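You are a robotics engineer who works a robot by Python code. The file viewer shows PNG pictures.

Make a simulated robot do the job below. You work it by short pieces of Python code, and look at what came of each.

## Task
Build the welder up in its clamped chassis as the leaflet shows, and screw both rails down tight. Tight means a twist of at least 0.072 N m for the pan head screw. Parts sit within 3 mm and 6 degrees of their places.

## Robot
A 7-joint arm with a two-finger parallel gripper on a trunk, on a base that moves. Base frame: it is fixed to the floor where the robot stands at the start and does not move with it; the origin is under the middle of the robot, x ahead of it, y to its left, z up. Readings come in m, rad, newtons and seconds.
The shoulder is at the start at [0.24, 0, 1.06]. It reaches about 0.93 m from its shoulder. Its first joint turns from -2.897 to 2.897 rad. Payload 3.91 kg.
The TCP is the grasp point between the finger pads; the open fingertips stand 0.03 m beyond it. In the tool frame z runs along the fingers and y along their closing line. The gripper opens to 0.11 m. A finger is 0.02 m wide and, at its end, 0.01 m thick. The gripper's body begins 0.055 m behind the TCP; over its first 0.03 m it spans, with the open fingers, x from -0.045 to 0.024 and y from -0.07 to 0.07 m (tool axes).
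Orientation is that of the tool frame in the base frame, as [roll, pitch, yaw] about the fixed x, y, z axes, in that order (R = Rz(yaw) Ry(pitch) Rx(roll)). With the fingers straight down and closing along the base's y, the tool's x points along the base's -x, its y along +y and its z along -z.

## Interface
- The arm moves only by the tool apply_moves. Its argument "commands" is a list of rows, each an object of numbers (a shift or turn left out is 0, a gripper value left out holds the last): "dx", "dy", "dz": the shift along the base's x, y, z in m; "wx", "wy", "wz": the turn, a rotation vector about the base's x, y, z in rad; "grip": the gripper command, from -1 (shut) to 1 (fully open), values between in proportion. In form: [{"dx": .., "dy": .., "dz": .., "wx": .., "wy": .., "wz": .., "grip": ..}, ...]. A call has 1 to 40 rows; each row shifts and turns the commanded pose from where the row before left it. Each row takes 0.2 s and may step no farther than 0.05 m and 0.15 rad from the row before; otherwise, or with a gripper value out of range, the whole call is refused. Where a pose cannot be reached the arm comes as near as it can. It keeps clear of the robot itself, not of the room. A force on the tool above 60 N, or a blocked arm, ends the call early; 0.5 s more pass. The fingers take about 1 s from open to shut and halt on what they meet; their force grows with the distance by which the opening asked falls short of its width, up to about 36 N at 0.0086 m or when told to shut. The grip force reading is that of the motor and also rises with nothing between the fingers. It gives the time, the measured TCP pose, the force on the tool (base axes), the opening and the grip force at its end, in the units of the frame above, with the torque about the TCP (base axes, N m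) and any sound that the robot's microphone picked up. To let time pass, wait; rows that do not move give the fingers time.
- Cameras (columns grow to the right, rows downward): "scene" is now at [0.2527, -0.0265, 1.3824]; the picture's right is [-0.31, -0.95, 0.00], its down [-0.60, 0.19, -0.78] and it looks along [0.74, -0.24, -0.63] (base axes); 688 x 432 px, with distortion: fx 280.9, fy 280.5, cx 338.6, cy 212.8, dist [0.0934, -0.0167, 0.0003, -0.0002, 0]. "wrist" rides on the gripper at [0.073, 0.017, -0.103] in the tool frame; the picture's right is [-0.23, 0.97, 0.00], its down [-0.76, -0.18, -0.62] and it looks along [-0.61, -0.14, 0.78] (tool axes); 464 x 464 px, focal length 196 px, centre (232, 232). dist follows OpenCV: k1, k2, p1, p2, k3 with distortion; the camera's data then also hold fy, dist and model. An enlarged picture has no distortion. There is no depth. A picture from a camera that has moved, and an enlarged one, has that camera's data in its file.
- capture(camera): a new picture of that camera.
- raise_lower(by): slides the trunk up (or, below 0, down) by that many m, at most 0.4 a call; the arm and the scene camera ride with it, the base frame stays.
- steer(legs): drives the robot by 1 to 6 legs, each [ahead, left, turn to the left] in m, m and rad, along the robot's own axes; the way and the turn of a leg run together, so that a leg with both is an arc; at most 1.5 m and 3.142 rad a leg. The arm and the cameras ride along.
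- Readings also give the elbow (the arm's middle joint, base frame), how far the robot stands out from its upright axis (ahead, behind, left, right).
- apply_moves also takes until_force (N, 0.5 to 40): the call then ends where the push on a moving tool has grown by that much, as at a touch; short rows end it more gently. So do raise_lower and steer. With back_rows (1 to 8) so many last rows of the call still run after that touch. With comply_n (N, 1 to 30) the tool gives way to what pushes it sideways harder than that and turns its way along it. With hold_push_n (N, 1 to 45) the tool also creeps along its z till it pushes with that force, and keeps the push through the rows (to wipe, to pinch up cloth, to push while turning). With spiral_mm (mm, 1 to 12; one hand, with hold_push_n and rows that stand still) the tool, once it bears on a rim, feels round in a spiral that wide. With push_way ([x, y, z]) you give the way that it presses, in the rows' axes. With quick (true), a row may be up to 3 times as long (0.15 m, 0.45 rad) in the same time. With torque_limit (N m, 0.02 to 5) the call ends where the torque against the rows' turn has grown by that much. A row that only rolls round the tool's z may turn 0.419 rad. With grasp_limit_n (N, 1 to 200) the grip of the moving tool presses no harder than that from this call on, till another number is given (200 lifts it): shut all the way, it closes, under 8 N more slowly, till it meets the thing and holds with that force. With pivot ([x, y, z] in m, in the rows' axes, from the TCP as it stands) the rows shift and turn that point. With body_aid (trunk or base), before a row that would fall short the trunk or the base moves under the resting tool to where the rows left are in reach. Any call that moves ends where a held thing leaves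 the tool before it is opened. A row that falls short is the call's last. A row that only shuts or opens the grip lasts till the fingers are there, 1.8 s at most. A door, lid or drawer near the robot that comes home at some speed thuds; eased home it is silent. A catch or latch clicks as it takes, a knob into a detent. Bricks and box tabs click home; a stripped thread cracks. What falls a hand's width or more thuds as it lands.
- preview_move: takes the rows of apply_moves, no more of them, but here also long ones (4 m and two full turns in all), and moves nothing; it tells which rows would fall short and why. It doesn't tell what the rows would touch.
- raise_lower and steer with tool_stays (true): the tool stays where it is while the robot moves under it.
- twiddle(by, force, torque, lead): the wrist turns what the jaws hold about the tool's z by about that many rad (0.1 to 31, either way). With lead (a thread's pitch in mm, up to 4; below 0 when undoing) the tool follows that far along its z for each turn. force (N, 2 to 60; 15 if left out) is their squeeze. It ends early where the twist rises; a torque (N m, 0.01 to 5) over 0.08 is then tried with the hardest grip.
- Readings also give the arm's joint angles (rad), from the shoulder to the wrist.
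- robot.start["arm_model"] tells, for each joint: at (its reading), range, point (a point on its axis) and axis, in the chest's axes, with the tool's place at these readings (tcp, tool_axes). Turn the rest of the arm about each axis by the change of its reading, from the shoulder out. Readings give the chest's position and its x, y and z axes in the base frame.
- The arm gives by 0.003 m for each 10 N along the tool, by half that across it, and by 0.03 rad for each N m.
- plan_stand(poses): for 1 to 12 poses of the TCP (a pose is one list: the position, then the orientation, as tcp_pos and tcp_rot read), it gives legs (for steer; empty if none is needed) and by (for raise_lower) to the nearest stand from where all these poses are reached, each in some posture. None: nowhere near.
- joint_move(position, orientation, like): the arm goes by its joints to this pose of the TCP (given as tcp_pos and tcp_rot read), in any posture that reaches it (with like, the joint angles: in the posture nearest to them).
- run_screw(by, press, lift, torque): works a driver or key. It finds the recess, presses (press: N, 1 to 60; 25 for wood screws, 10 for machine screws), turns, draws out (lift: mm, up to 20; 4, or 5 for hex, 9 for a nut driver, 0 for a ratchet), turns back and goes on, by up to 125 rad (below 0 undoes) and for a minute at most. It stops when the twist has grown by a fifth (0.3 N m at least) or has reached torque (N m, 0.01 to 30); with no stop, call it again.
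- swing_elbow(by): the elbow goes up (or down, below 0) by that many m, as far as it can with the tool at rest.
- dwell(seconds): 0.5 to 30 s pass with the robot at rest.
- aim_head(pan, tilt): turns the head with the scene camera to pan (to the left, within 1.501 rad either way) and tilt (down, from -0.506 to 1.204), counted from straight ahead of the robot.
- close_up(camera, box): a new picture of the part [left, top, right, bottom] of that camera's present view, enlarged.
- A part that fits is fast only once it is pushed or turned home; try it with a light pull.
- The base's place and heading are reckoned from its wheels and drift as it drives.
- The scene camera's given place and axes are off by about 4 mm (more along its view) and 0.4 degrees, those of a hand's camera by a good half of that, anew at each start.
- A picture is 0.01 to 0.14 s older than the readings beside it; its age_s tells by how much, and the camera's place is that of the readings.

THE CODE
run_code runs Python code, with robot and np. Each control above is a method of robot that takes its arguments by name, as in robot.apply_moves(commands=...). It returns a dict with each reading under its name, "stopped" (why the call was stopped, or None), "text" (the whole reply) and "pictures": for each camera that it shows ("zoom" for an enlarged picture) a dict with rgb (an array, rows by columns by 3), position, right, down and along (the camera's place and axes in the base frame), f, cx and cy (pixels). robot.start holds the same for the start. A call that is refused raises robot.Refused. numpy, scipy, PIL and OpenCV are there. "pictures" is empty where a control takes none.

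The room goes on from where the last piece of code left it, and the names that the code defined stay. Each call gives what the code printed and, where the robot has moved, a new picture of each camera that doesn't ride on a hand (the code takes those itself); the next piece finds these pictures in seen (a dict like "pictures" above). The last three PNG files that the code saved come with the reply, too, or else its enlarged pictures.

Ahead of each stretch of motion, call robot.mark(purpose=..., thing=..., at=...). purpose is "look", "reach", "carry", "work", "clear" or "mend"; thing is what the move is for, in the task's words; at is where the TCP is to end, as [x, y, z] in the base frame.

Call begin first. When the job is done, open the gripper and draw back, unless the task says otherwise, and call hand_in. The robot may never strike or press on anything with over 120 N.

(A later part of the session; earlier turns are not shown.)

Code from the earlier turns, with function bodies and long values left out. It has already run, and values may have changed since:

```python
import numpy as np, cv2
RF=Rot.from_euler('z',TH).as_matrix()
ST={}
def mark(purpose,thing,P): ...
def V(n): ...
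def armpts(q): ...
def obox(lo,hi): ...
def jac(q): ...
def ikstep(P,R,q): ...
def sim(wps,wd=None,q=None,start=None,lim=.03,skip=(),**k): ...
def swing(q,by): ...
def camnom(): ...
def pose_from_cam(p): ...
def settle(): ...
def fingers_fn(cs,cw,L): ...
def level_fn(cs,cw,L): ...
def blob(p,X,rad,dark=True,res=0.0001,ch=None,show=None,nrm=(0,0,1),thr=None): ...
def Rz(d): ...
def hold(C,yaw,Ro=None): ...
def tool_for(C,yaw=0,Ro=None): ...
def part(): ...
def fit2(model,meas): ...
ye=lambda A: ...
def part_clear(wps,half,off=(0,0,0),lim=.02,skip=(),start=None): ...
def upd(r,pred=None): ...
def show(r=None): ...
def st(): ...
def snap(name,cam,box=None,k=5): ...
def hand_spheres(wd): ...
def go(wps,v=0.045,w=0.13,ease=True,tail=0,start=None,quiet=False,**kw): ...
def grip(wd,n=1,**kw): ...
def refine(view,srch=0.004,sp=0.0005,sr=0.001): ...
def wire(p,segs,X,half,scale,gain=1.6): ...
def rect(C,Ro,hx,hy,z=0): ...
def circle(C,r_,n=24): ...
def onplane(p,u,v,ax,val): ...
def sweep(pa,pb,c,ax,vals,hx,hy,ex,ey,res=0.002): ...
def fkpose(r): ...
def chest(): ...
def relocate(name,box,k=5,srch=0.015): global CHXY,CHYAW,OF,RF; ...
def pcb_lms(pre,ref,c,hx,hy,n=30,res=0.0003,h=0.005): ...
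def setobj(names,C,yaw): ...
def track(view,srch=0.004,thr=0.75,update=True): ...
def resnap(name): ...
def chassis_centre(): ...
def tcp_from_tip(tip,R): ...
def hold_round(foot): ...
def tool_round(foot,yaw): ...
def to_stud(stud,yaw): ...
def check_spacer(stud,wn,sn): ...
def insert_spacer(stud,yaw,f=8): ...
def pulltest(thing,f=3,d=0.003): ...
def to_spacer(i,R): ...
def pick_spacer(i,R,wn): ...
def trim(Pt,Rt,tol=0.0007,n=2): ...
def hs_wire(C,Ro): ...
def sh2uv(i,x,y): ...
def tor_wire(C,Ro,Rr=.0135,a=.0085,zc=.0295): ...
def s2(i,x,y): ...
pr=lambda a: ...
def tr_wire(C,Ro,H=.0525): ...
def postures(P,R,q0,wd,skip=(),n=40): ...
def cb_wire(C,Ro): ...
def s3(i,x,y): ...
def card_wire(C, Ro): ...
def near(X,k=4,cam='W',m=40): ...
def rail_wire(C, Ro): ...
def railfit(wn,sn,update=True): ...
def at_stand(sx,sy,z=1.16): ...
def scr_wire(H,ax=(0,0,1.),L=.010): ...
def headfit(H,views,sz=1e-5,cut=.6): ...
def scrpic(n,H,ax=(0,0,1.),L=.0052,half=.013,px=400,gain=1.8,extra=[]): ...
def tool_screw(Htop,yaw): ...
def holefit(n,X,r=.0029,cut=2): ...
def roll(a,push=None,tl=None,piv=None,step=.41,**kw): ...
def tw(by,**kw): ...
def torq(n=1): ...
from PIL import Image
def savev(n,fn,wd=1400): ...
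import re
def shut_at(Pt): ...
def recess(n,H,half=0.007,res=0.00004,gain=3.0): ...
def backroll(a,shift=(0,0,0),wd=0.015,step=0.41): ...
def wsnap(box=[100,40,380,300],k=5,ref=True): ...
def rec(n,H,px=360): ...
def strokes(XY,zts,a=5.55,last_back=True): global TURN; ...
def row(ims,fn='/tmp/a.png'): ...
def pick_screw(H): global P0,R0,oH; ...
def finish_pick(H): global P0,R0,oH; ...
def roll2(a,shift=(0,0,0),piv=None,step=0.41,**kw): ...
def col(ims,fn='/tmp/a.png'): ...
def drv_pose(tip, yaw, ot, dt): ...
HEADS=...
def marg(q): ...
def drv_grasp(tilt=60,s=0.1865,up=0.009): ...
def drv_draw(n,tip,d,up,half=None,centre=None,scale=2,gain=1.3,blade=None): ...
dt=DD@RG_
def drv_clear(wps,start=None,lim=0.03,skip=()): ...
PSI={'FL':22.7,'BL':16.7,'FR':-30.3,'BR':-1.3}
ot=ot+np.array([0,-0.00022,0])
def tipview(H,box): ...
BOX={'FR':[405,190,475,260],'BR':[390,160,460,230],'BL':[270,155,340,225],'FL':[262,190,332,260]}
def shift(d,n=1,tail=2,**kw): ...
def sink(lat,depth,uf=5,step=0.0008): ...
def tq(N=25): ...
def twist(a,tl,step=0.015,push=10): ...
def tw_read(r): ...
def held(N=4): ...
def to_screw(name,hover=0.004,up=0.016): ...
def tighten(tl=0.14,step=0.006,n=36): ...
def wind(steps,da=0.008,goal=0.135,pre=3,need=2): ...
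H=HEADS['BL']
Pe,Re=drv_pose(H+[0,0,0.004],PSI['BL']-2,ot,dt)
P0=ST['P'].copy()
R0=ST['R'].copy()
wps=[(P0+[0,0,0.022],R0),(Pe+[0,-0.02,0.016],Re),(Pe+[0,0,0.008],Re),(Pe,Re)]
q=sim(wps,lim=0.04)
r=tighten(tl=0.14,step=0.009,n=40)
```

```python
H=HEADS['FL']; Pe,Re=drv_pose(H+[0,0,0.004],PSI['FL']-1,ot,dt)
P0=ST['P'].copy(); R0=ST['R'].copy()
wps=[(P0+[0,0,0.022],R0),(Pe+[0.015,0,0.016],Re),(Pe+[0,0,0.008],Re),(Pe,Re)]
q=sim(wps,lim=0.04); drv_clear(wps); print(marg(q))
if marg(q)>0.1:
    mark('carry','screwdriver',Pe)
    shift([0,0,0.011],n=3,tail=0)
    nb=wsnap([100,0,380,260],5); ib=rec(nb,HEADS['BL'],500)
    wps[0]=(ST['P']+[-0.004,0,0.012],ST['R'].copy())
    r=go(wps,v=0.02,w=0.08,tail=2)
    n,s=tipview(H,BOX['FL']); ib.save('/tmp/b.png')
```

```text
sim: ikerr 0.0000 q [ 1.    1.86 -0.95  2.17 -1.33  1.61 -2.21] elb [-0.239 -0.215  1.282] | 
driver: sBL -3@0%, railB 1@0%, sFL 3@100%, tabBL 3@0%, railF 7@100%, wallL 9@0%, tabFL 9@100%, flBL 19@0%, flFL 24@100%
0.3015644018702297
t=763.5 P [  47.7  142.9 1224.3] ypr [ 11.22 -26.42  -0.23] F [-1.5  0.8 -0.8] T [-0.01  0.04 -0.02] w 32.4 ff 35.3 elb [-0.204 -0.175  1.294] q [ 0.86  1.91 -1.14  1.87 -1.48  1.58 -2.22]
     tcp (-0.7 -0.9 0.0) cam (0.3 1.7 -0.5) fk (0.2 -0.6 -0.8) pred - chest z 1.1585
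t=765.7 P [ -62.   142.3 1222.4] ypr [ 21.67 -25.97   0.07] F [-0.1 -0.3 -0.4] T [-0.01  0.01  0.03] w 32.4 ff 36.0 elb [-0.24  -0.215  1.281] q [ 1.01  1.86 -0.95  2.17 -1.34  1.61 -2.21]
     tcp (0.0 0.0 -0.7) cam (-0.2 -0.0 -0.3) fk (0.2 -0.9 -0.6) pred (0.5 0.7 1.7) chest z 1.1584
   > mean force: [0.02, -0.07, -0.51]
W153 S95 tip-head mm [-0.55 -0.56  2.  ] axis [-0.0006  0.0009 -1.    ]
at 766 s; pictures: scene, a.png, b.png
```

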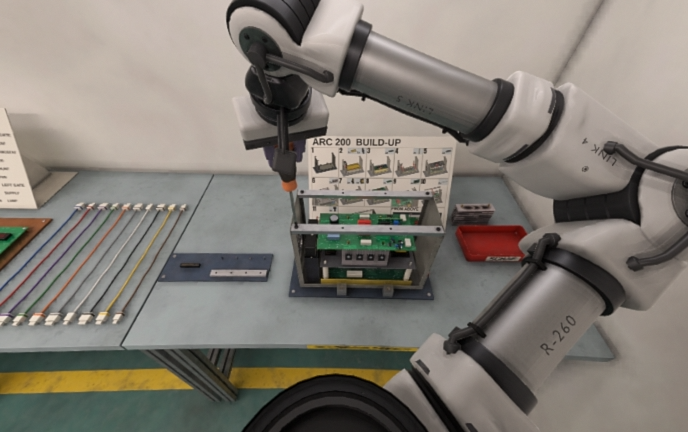

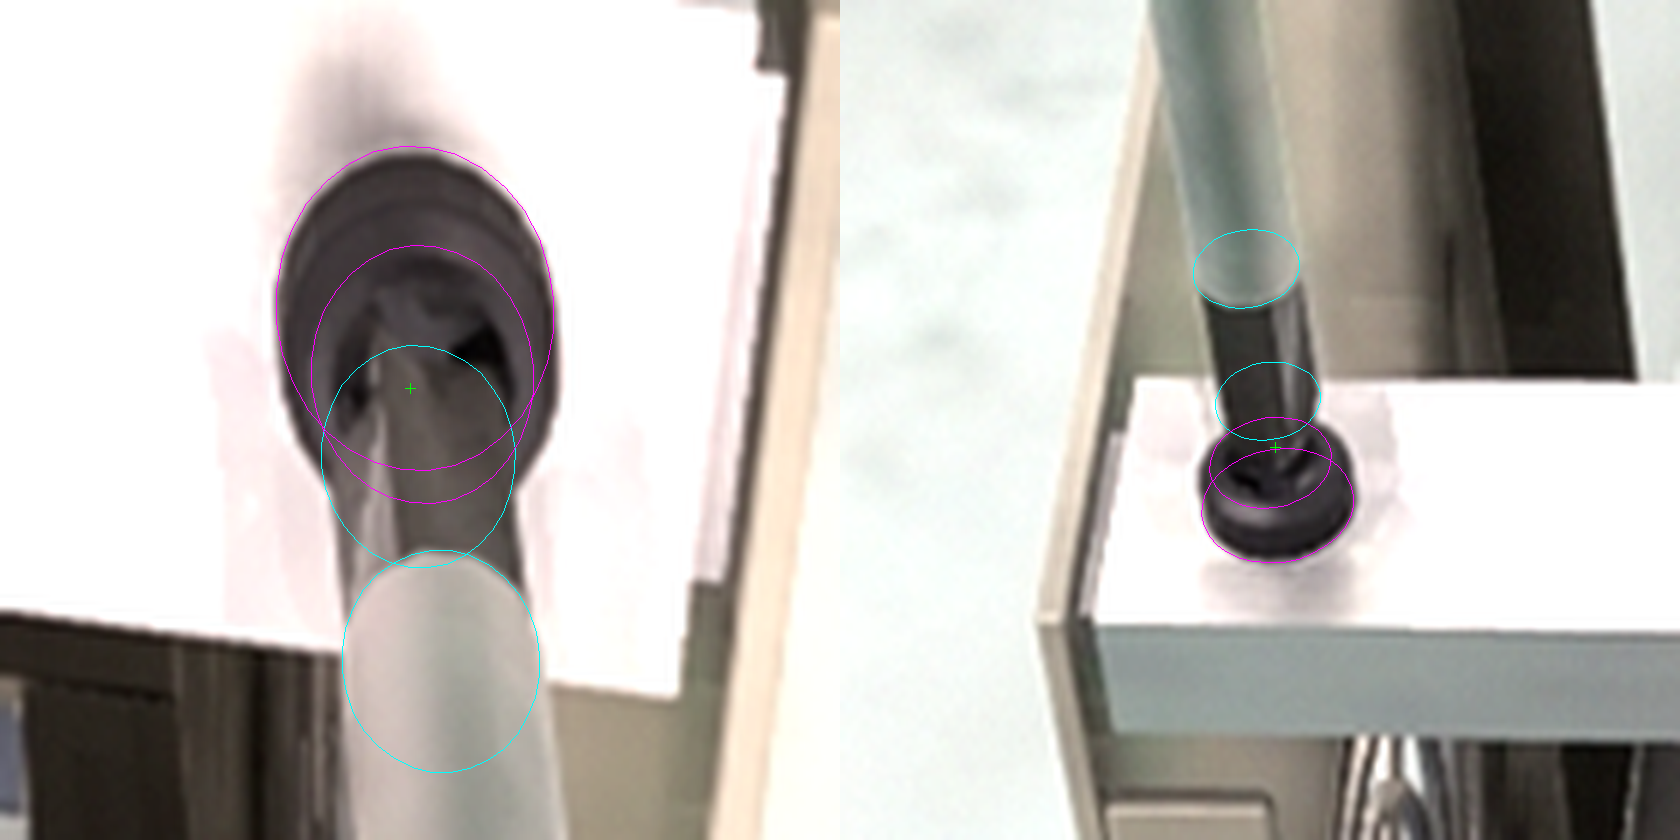

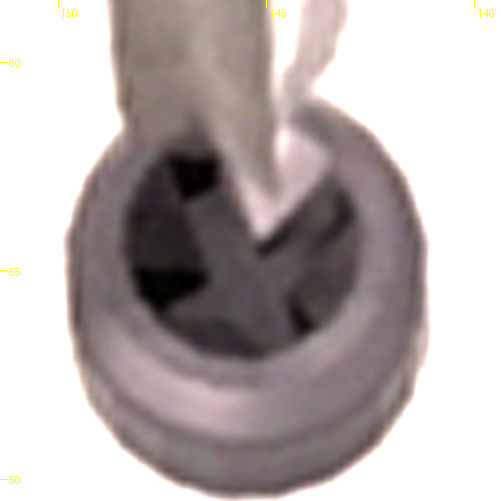

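```python
mark('work','screw 1',ST['P']-[0,0,0.005])
r=sink((0.0005,0.0005),0.009)
n,s=tipview(H,BOX['FL'])
e=(ST['P']+ST['R']@ot-H)*1000
if r['stopped'] and e[2]<-1.8 and np.hypot(e[0],e[1])<0.9:
    r=tighten(tl=0.14,step=0.009,n=40)
    if r['stopped']: log=wind(8)
    n,s=tipview(H,BOX['FL'])
```

```text
t=768.8 P [ -61.   142.8 1218.4] ypr [ 21.64 -25.98   0.09] F [ 1.3  0.6 -0.6] T [0.   0.03 0.  ] w 32.4 ff 35.8 elb [-0.241 -0.218  1.278] q [ 1.01  1.86 -0.96  2.18 -1.34  1.6  -2.21]
     tcp (-0.4 -0.4 0.0) cam (0.3 0.1 -0.8) fk (0.2 -0.7 -0.7) pred - chest z 1.1584
   > stopped in row 12: the force on the tool changed by as much as was asked; the commanded pose now lies on the row's line, as far along as the tool got
W154 S96 tip-head mm [ 0.33  0.29 -2.29] axis [-0.0006  0.0009 -1.    ]
t=769.7 P [ -61.7  143.5 1217.8] ypr [ 21.71 -26.08   0.27] F [-0.1 -0.7 10.2] T [-0.06  0.11 -0.01] w 32.4 ff 35.7 elb [-0.24  -0.218  1.275] q [ 1.    1.86 -0.96  2.18 -1.35  1.6  -2.21]
     tcp (-0.1 -0.8 0.6) cam (0.7 0.0 -0.4) fk (0.2 -0.5 -0.8) pred - chest z 1.1586
   > mean force: [-0.73, -0.62, 6.64]
t=772.3 P [ -61.1  143.4 1218.4] ypr [ 18.08 -25.85   0.11] F [-1.3  0.  -0.6] T [-0.    0.15  0.11] w 32.4 ff 35.8 elb [-0.24  -0.216  1.287] q [ 1.    1.88 -0.97  2.18 -1.35  1.61 -2.14]
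     tcp (-0.2 -0.4 0.0) cam (0.0 1.8 -0.2) fk (0.6 -0.6 -0.8) pred - chest z 1.1582
   > stopped in row 9: the torque grew by the amount asked; the commanded pose is now the measured one
turned deg 3.6 twist now 0.107
['stopped in row 9: the torque grew by the amount asked; the commanded pose is now the measured one']
0.008 rad twist 0.142 Fz 9.9 yaw 17.79 z 1217.4 []
0.016 rad twist 0.117 Fz 8.9 yaw 17.42 z 1217.6 []
0.024 rad twist 0.088 Fz 8.9 yaw 16.76 z 1217.9 []
0.032 rad twist 0.140 Fz 9.2 yaw 16.51 z 1218.1 []
0.040 rad twist 0.132 Fz 9.4 yaw 15.91 z 1217.6 []
W155 S97 tip-head mm [ 0.66  0.12 -2.35] axis [ 0.0052  0.0037 -1.    ]
at 776 s; pictures: scene, a.png
```

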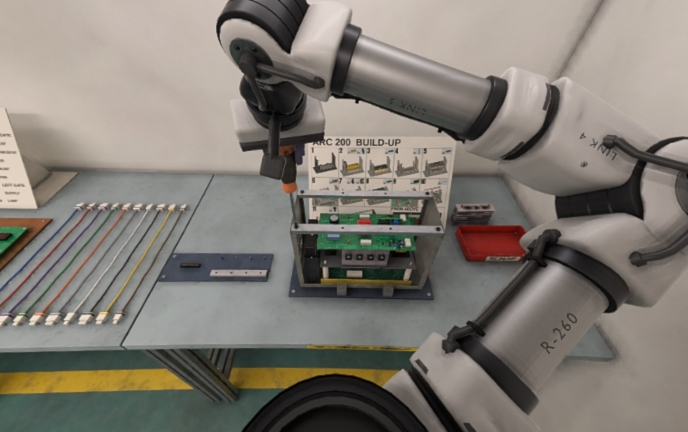

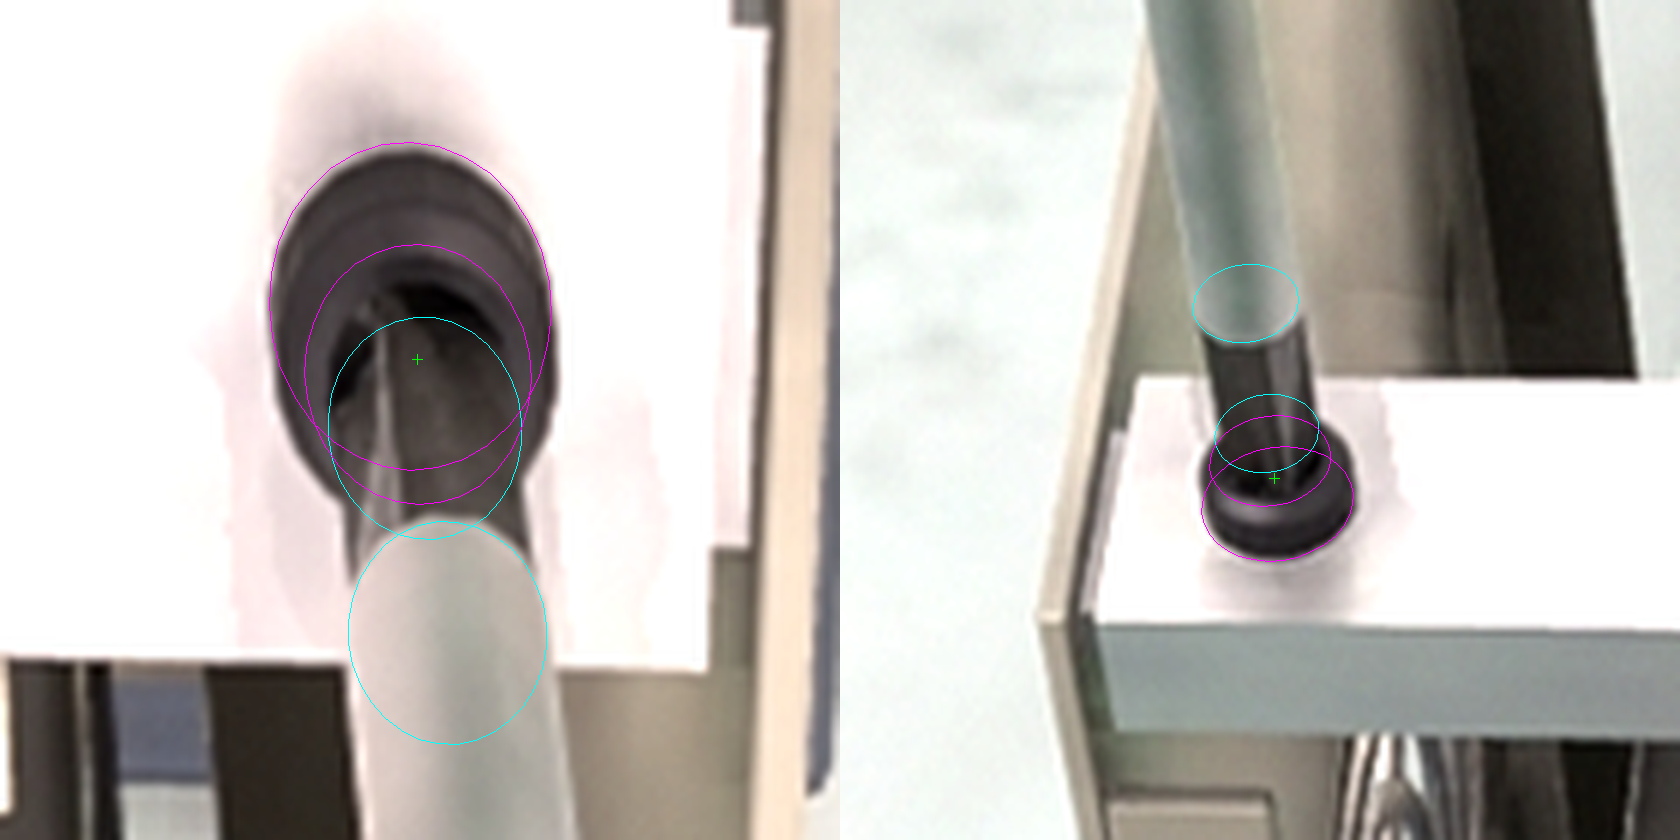

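```python
log=wind(10,da=0.012,goal=0.16,pre=0,need=2)
n,s=tipview(H,BOX['FL'])
```

```text
0.012 rad twist 0.169 Fz 8.9 yaw 15.25 z 1217.7 []
0.024 rad twist 0.174 Fz 8.5 yaw 14.46 z 1217.5 []
W156 S98 tip-head mm [ 0.71  0.12 -2.57] axis [ 0.0032  0.0035 -1.    ]
at 778 s; pictures: scene, a.png
```

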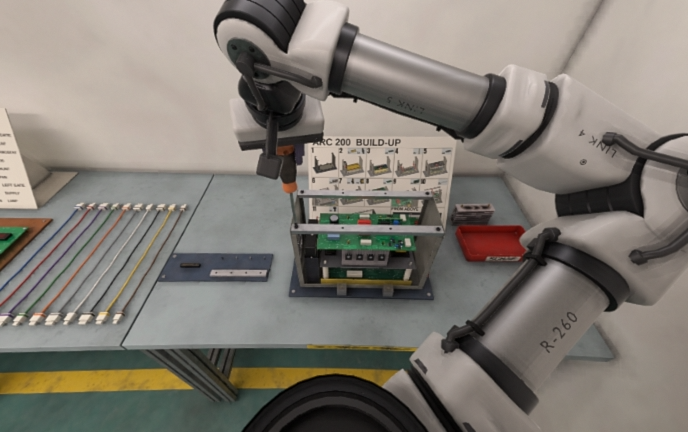

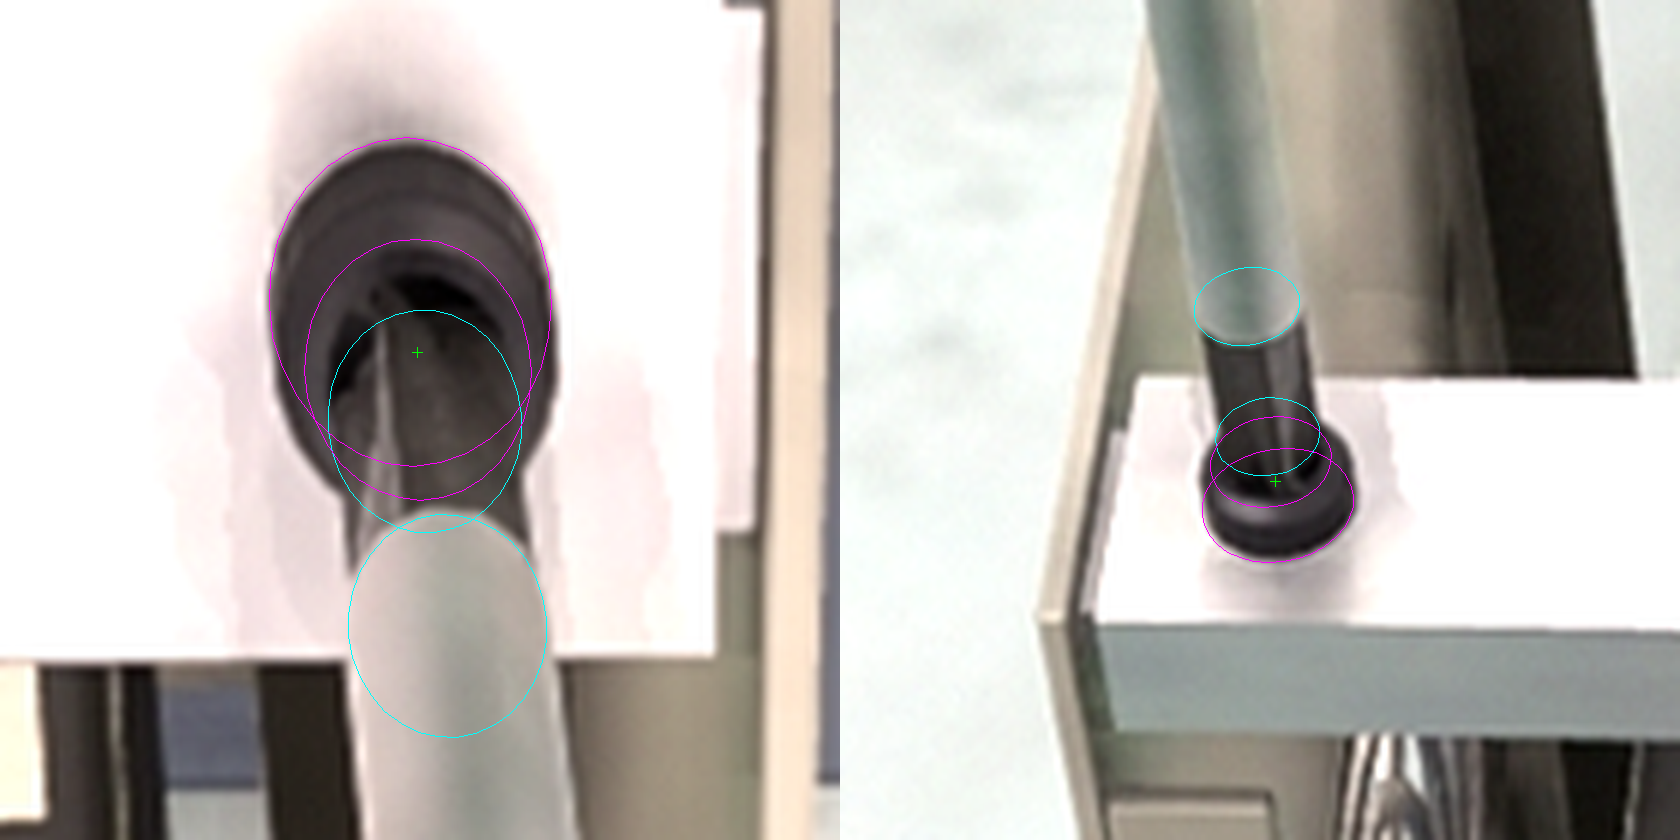

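```python
nn=wsnap([60,0,420,300],4,ref=False)
a_=Image.fromarray(np.asarray(V('W136')['rgb']).astype(np.uint8)).crop((500,600,950,1100)).resize((900,1000),Image.LANCZOS)
b_=Image.fromarray(np.asarray(V(nn)['rgb']).astype(np.uint8)).crop((500,600,950,1100)).resize((900,1000),Image.LANCZOS)
row([a_,b_])
```

```text
at 778 s; pictures: a.png
```

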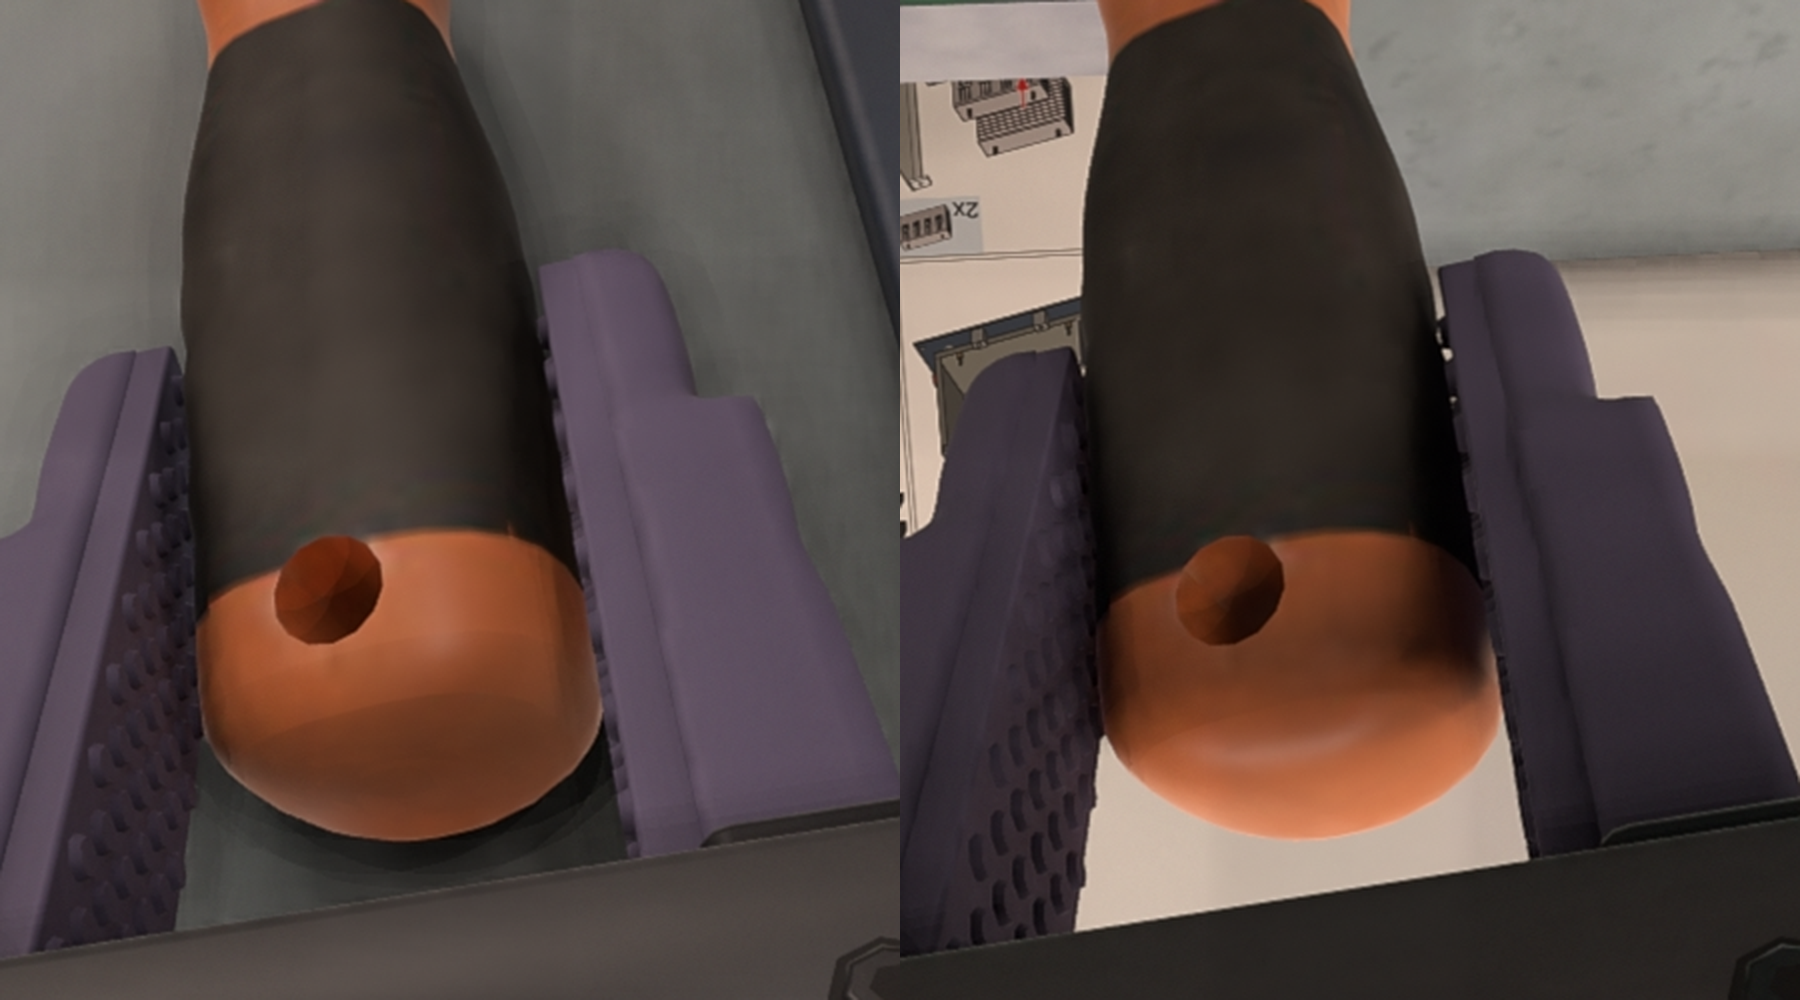

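```python
out=[]
for i in range(14):
    r=robot.dwell(seconds=0.5); t_,F=tw_read(r); out.append((r['time'],t_,F[2]))
out=np.array(out); print(np.round(out,3)); print('late mean',out[6:,1].mean())
```

```text
[[778.      0.113   9.2  ]
 [778.6     0.145   8.   ]
 [779.1     0.135   7.8  ]
 [779.6     0.174   9.3  ]
 [780.1     0.123   9.2  ]
 [780.6     0.128   8.5  ]
 [781.1     0.118   9.6  ]
 [781.6     0.115   8.4  ]
 [782.1     0.126   8.6  ]
 [782.6     0.129   8.6  ]
 [783.1     0.108   9.   ]
 [783.7     0.129   8.2  ]
 [784.2     0.109   9.1  ]
 [784.7     0.128   9.5  ]]
late mean 0.12013917720804149
at 785 s; pictures: scene
```

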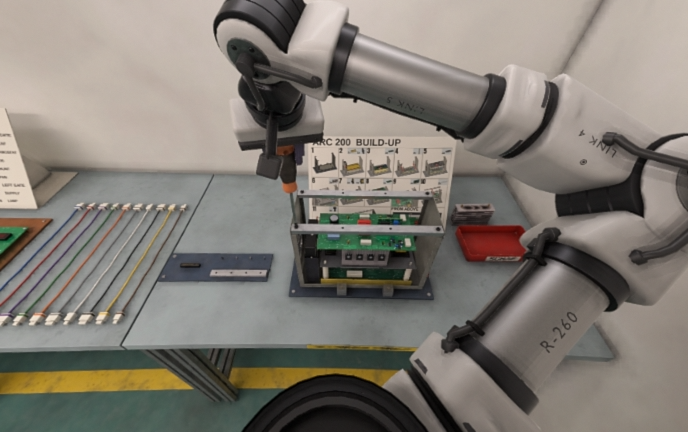

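```python
PSI2={'BL':14.3,'BR':-11.0,'FR':-35.3}
def hop(name,v=0.025):
    H=HEADS[name]; Pe,Re=drv_pose(H+[0,0,0.0045],PSI2[name],ot,dt)
    mark('carry','screwdriver',Pe)
    P0=ST['P'].copy(); u=Pe-P0; u[2]=0; u/=np.linalg.norm(u)
    # the aim lies about 3 mm below the pressed pose
    P1=P0+[0,0,0.013]
    wps=[(P1,ST['R'].copy()),(P1+0.004*u+[0,0,0.010],ST['R'].copy()),(Pe-0.018*u+[0,0,0.018],Re),(Pe+[0,0,0.010],Re),(Pe+[0,0,0.003],Re)]
    q=sim(wps,lim=0.04); drv_clear(wps)
    if marg(q)<0.1: print('joint margin'); return None
    go(wps,v=v,w=0.08,tail=2)
    tipview(H,BOX[name]); return H
H=hop('BL',0.018)
```

```text
sim: ikerr 0.0000 q [ 0.86  1.91 -1.13  1.85 -1.46  1.58 -2.29] elb [-0.203 -0.177  1.292] | 
driver: sFL -4@0%, railF 0@0%, tabFL 3@0%, sBL 6@100%, wallL 9@0%, railB 10@100%, tabBL 13@100%, flFL 18@0%, flBL 28@100%
t=787.1 P [  49.3  145.5 1222.7] ypr [ 14.4  -25.73   0.47] F [ 0.1 -0.1 -0.7] T [ 0.04  0.01 -0.04] w 32.4 ff 35.7 elb [-0.204 -0.178  1.29 ] q [ 0.86  1.91 -1.14  1.86 -1.47  1.57 -2.28]
     tcp (0.2 0.2 -0.4) cam (1.1 0.9 -0.5) fk (-0.2 -0.7 -0.2) pred (-0.8 -1.8 4.9) chest z 1.1584
   > mean force: [-0.9, 0.51, -0.81]
W158 S99 tip-head mm [0.14 1.19 2.61] axis [-0.003  -0.0054 -1.    ]
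at 787 s; pictures: scene, a.png
```

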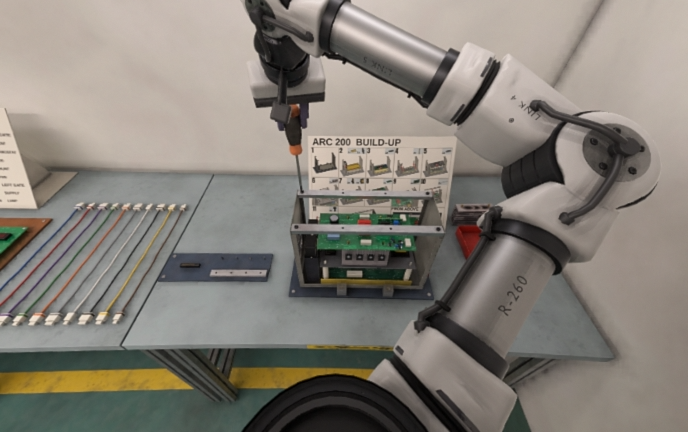

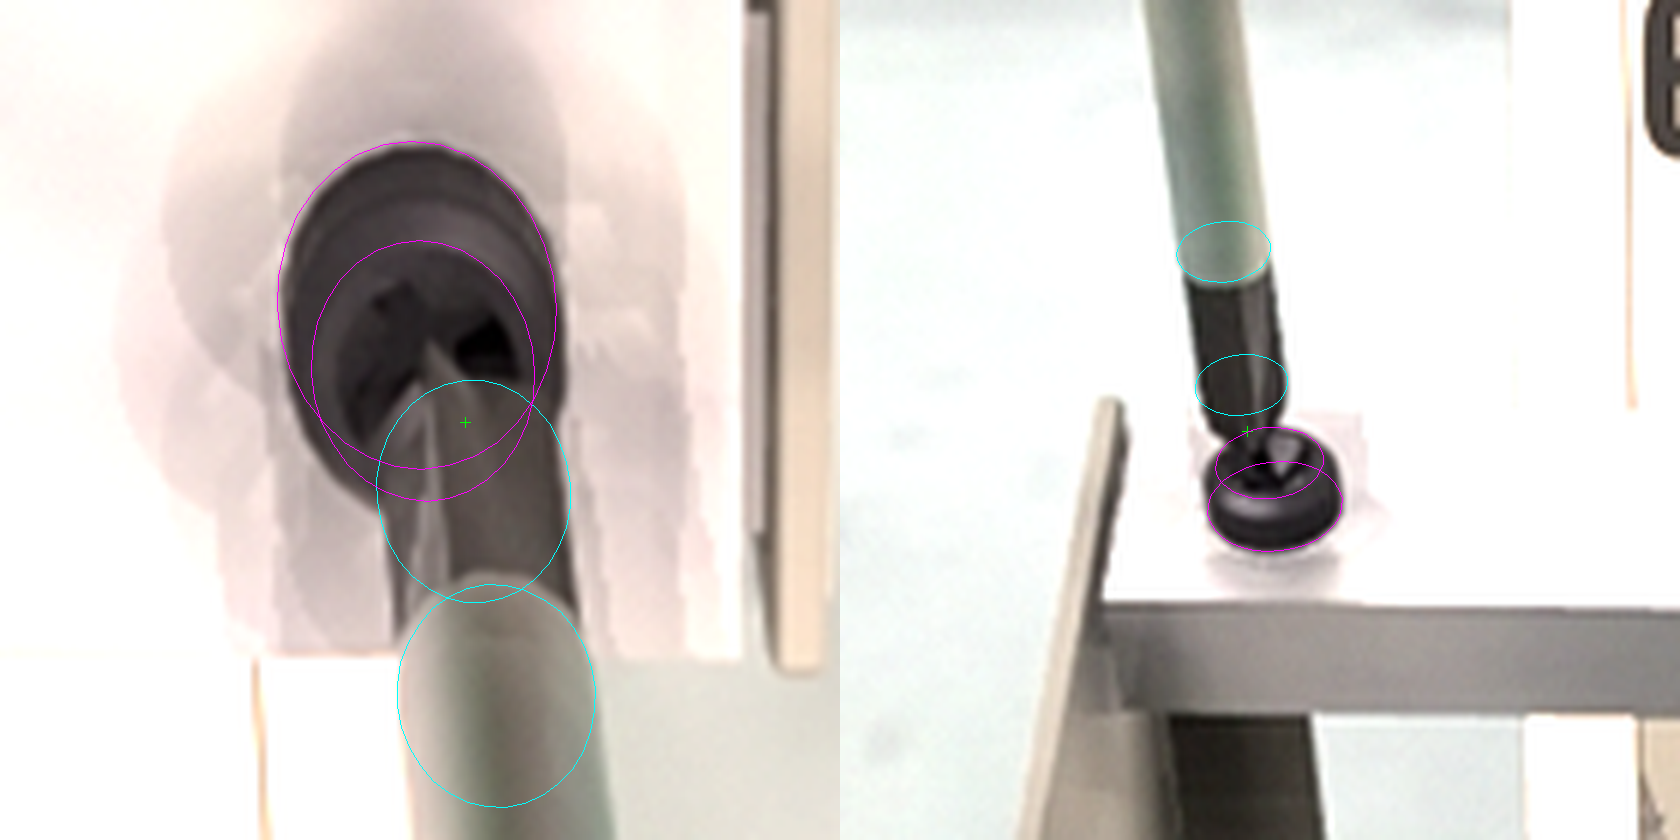

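```python
def steady(N=7):
    v=[tw_read(robot.dwell(seconds=0.5))[0] for i in range(N)]
    print('held',np.round(v,3),'late mean %.3f'%np.mean(v[2:])); return np.mean(v[2:])
def check(name,thing,lat):
    H=HEADS[name]
    mark('work',thing,ST['P']-[0,0,0.005])
    r=sink(lat,0.010)
    tipview(H,BOX[name]); e=(ST['P']+ST['R']@ot-H)*1000
    if not(r['stopped'] and e[2]<-1.8 and np.hypot(e[0]-0.3,e[1])<0.9): print('NOT SEATED'); return
    wind(16,da=0.012,goal=0.155,pre=3,need=2)
    m=steady(); tipview(H,BOX[name]); return m
m=check('BL','screw 2',(0.0002,-0.0008))
```

```text
t=789.9 P [  50.   144.3 1218.4] ypr [ 14.34 -25.72   0.43] F [0.4 0.5 0.8] T [0.02 0.08 0.01] w 32.4 ff 36.1 elb [-0.203 -0.177  1.288] q [ 0.86  1.9  -1.15  1.86 -1.47  1.57 -2.28]
     tcp (-0.3 -0.6 0.0) cam (0.0 0.0 0.2) fk (0.0 -0.1 -1.1) pred - chest z 1.1584
   > stopped in row 11: the force on the tool changed by as much as was asked; the commanded pose now lies on the row's line, as far along as the tool got
W159 S100 tip-head mm [ 0.58  0.38 -2.33] axis [-0.004  -0.0044 -1.    ]
0.012 rad twist 0.006 Fz 8.5 yaw 13.90 z 1217.8 []
0.024 rad twist -0.023 Fz 10.4 yaw 12.96 z 1217.1 []
0.036 rad twist 0.057 Fz 11.0 yaw 12.36 z 1217.7 []
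0.048 rad twist 0.064 Fz 9.3 yaw 11.75 z 1218.1 []
0.060 rad twist 0.174 Fz 10.0 yaw 11.10 z 1217.9 []
0.072 rad twist 0.220 Fz 9.1 yaw 10.51 z 1217.8 []
held [0.128 0.124 0.118 0.118 0.11  0.055 0.077] late mean 0.096
W160 S101 tip-head mm [ 0.39  0.15 -2.57] axis [ 0.007  -0.0049 -1.    ]
at 798 s; pictures: scene, a.png
```

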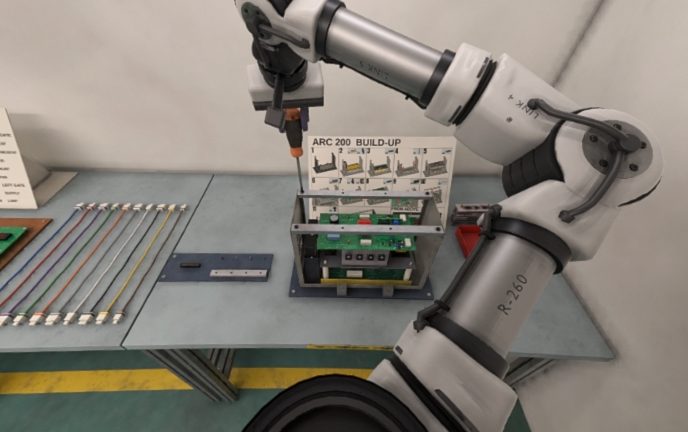

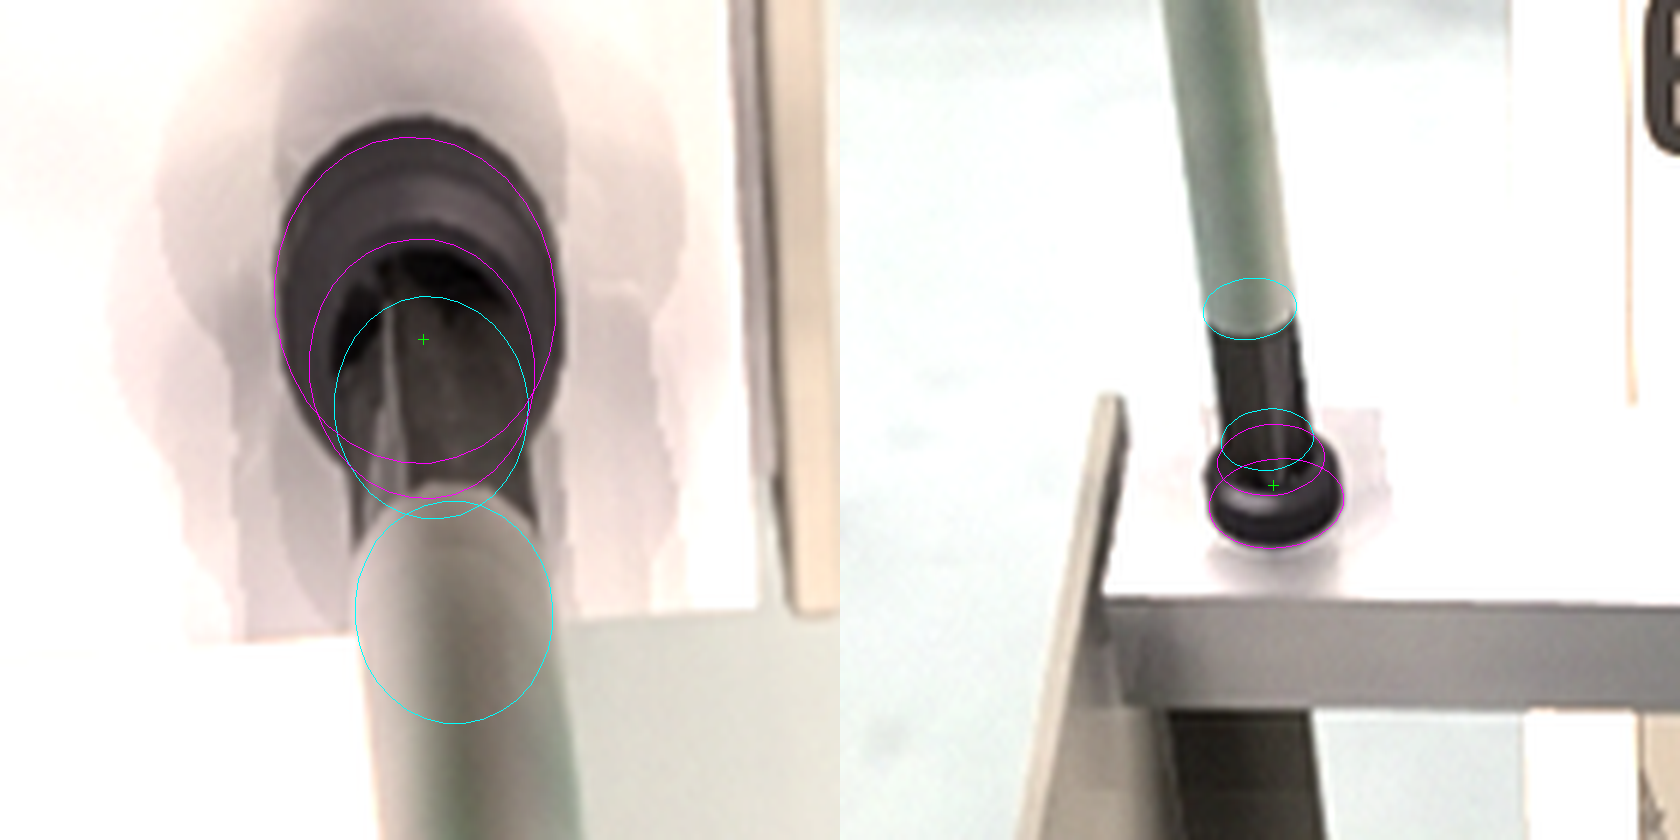

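```python
m=steady(10)
```

```text
held [0.068 0.079 0.1   0.096 0.054 0.114 0.118 0.099 0.093 0.102] late mean 0.097
at 803 s; pictures: scene
```

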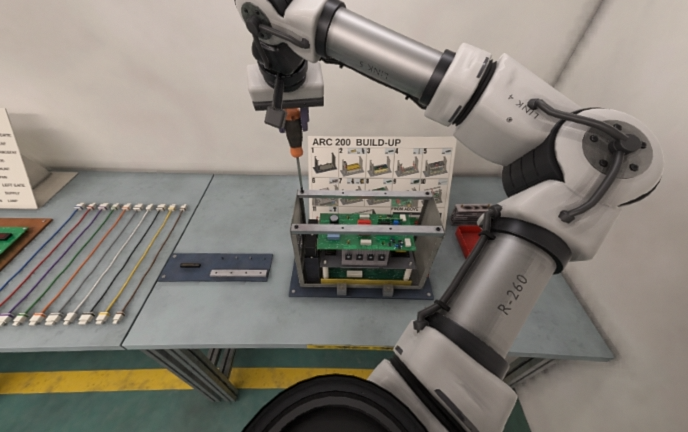

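```python
def wind2(steps,da=0.01,cap=0.24,pre=0):
    log=[]
    for i in range(steps):
        pv=RF@(ST['R']@ot)
        rows=[dict(dx=0.0)]*(pre if i==0 else 0)+[dict(wz=-da)]+[dict(dx=0.0)]
        r=robot.apply_moves(commands=rows,pivot=[float(x) for x in pv],hold_push_n=10,push_way=[0,0,-1]); upd(r); ST['cmd']=None
        t_,F=tw_read(r); log.append(t_)
        ex=[l for l in r['text'].split('\n') if not re.match(r'(time|tcp_|contact_|wrist_|grip_|finger_|joint|elbow|trunk|robot x|stands|chest|head|mean)',l)]
        print('t %.1f twist %.3f F %s yaw %.2f z %.1f'%(r['time'],t_,np.round(F,1),np.degrees(np.arctan2(-ST['R'][1,0],-ST['R'][0,0])),ST['P'][2]*1000), ex)
        if r['stopped'] or t_>cap: break
    return log
wind2(5); m=steady(12); tipview(H,BOX['BL'])
```

```text
t 804.0 twist 0.108 F [-0.5  0.2  9.2] yaw 9.90 z 1218.4 []
t 804.6 twist 0.158 F [-0.7  0.1  9.8] yaw 9.33 z 1217.9 []
t 805.2 twist 0.196 F [0.3 0.5 8.9] yaw 8.98 z 1218.6 []
t 806.0 twist 0.125 F [-1.1  0.5 10.1] yaw 8.12 z 1218.5 []
t 806.9 twist 0.153 F [-0.6 -0.3  9.2] yaw 7.96 z 1218.2 []
held [0.161 0.124 0.183 0.097 0.102 0.104 0.125 0.116 0.1   0.09  0.078 0.136] late mean 0.113
W161 S102 tip-head mm [ 0.04  0.17 -2.81] axis [ 0.0037 -0.0044 -1.    ]
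at 813 s; pictures: scene, a.png
```

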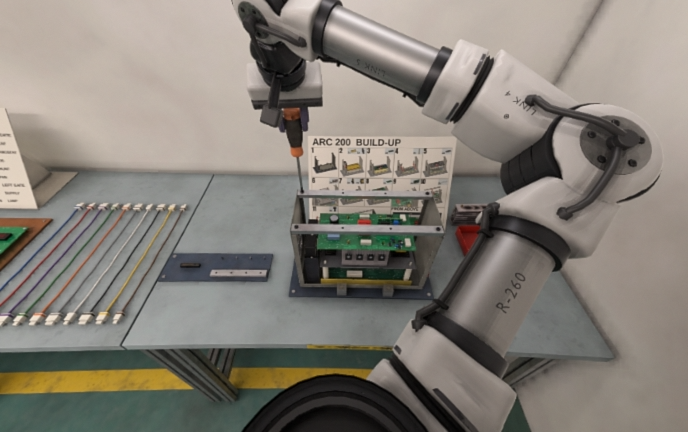

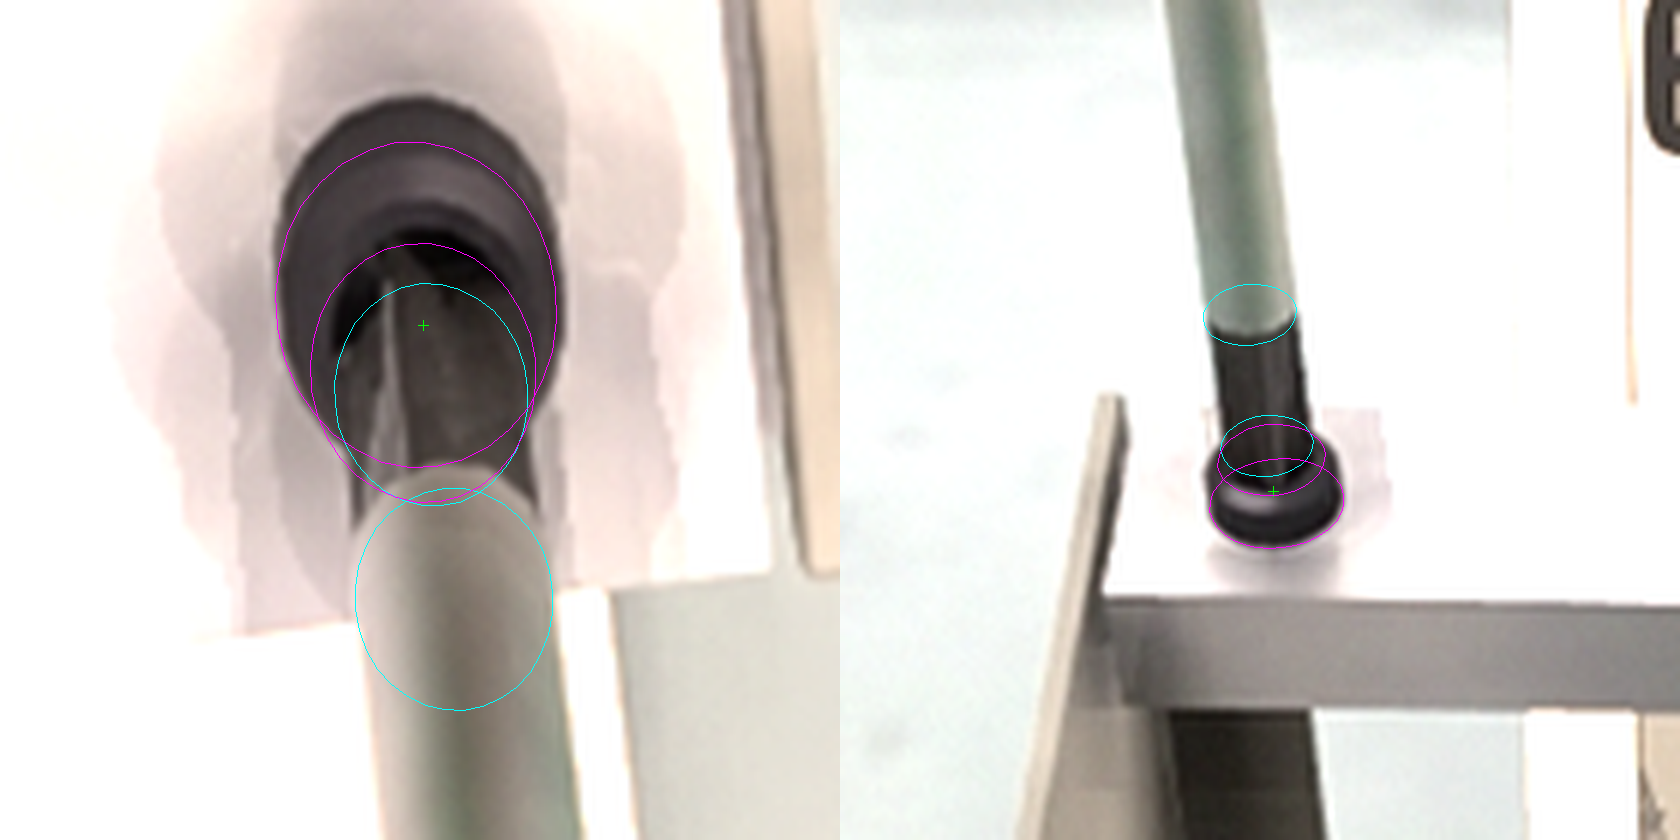

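```python
ot=ot+0.00065*np.array([0.899,0,-0.438])
upd(ST['r'])
H=hop('BR',0.03)
```

```text
sim: ikerr 0.0000 q [ 1.33  1.8  -1.09  1.75 -1.54  1.64 -2.46] elb [-0.332 -0.276  1.258] | 
driver: sBL -3@0%, railB 0@0%, tabBL 3@0%, sBR 6@100%, wallL 8@0%, tabBR 13@100%, wallR 14@100%, flBL 18@0%, flBR 28@100%
t=816.0 P [  49.1 -149.3 1222.9] ypr [-11.14 -25.75   0.21] F [-0.1  0.5 -0.2] T [0.01 0.03 0.04] w 32.4 ff 35.8 elb [-0.335 -0.278  1.257] q [ 1.34  1.81 -1.11  1.75 -1.53  1.62 -2.46]
     tcp (0.0 -1.4 0.0) cam (-0.5 -0.5 -0.0) fk (0.4 -0.3 -1.0) pred (-0.0 2.2 4.7) chest z 1.1580
   > mean force: [0.26, -0.35, -0.9]
W162 S103 tip-head mm [-0.49 -2.54  2.32] axis [-0.004  -0.0008 -1.    ]
at 816 s; pictures: scene, a.png
```

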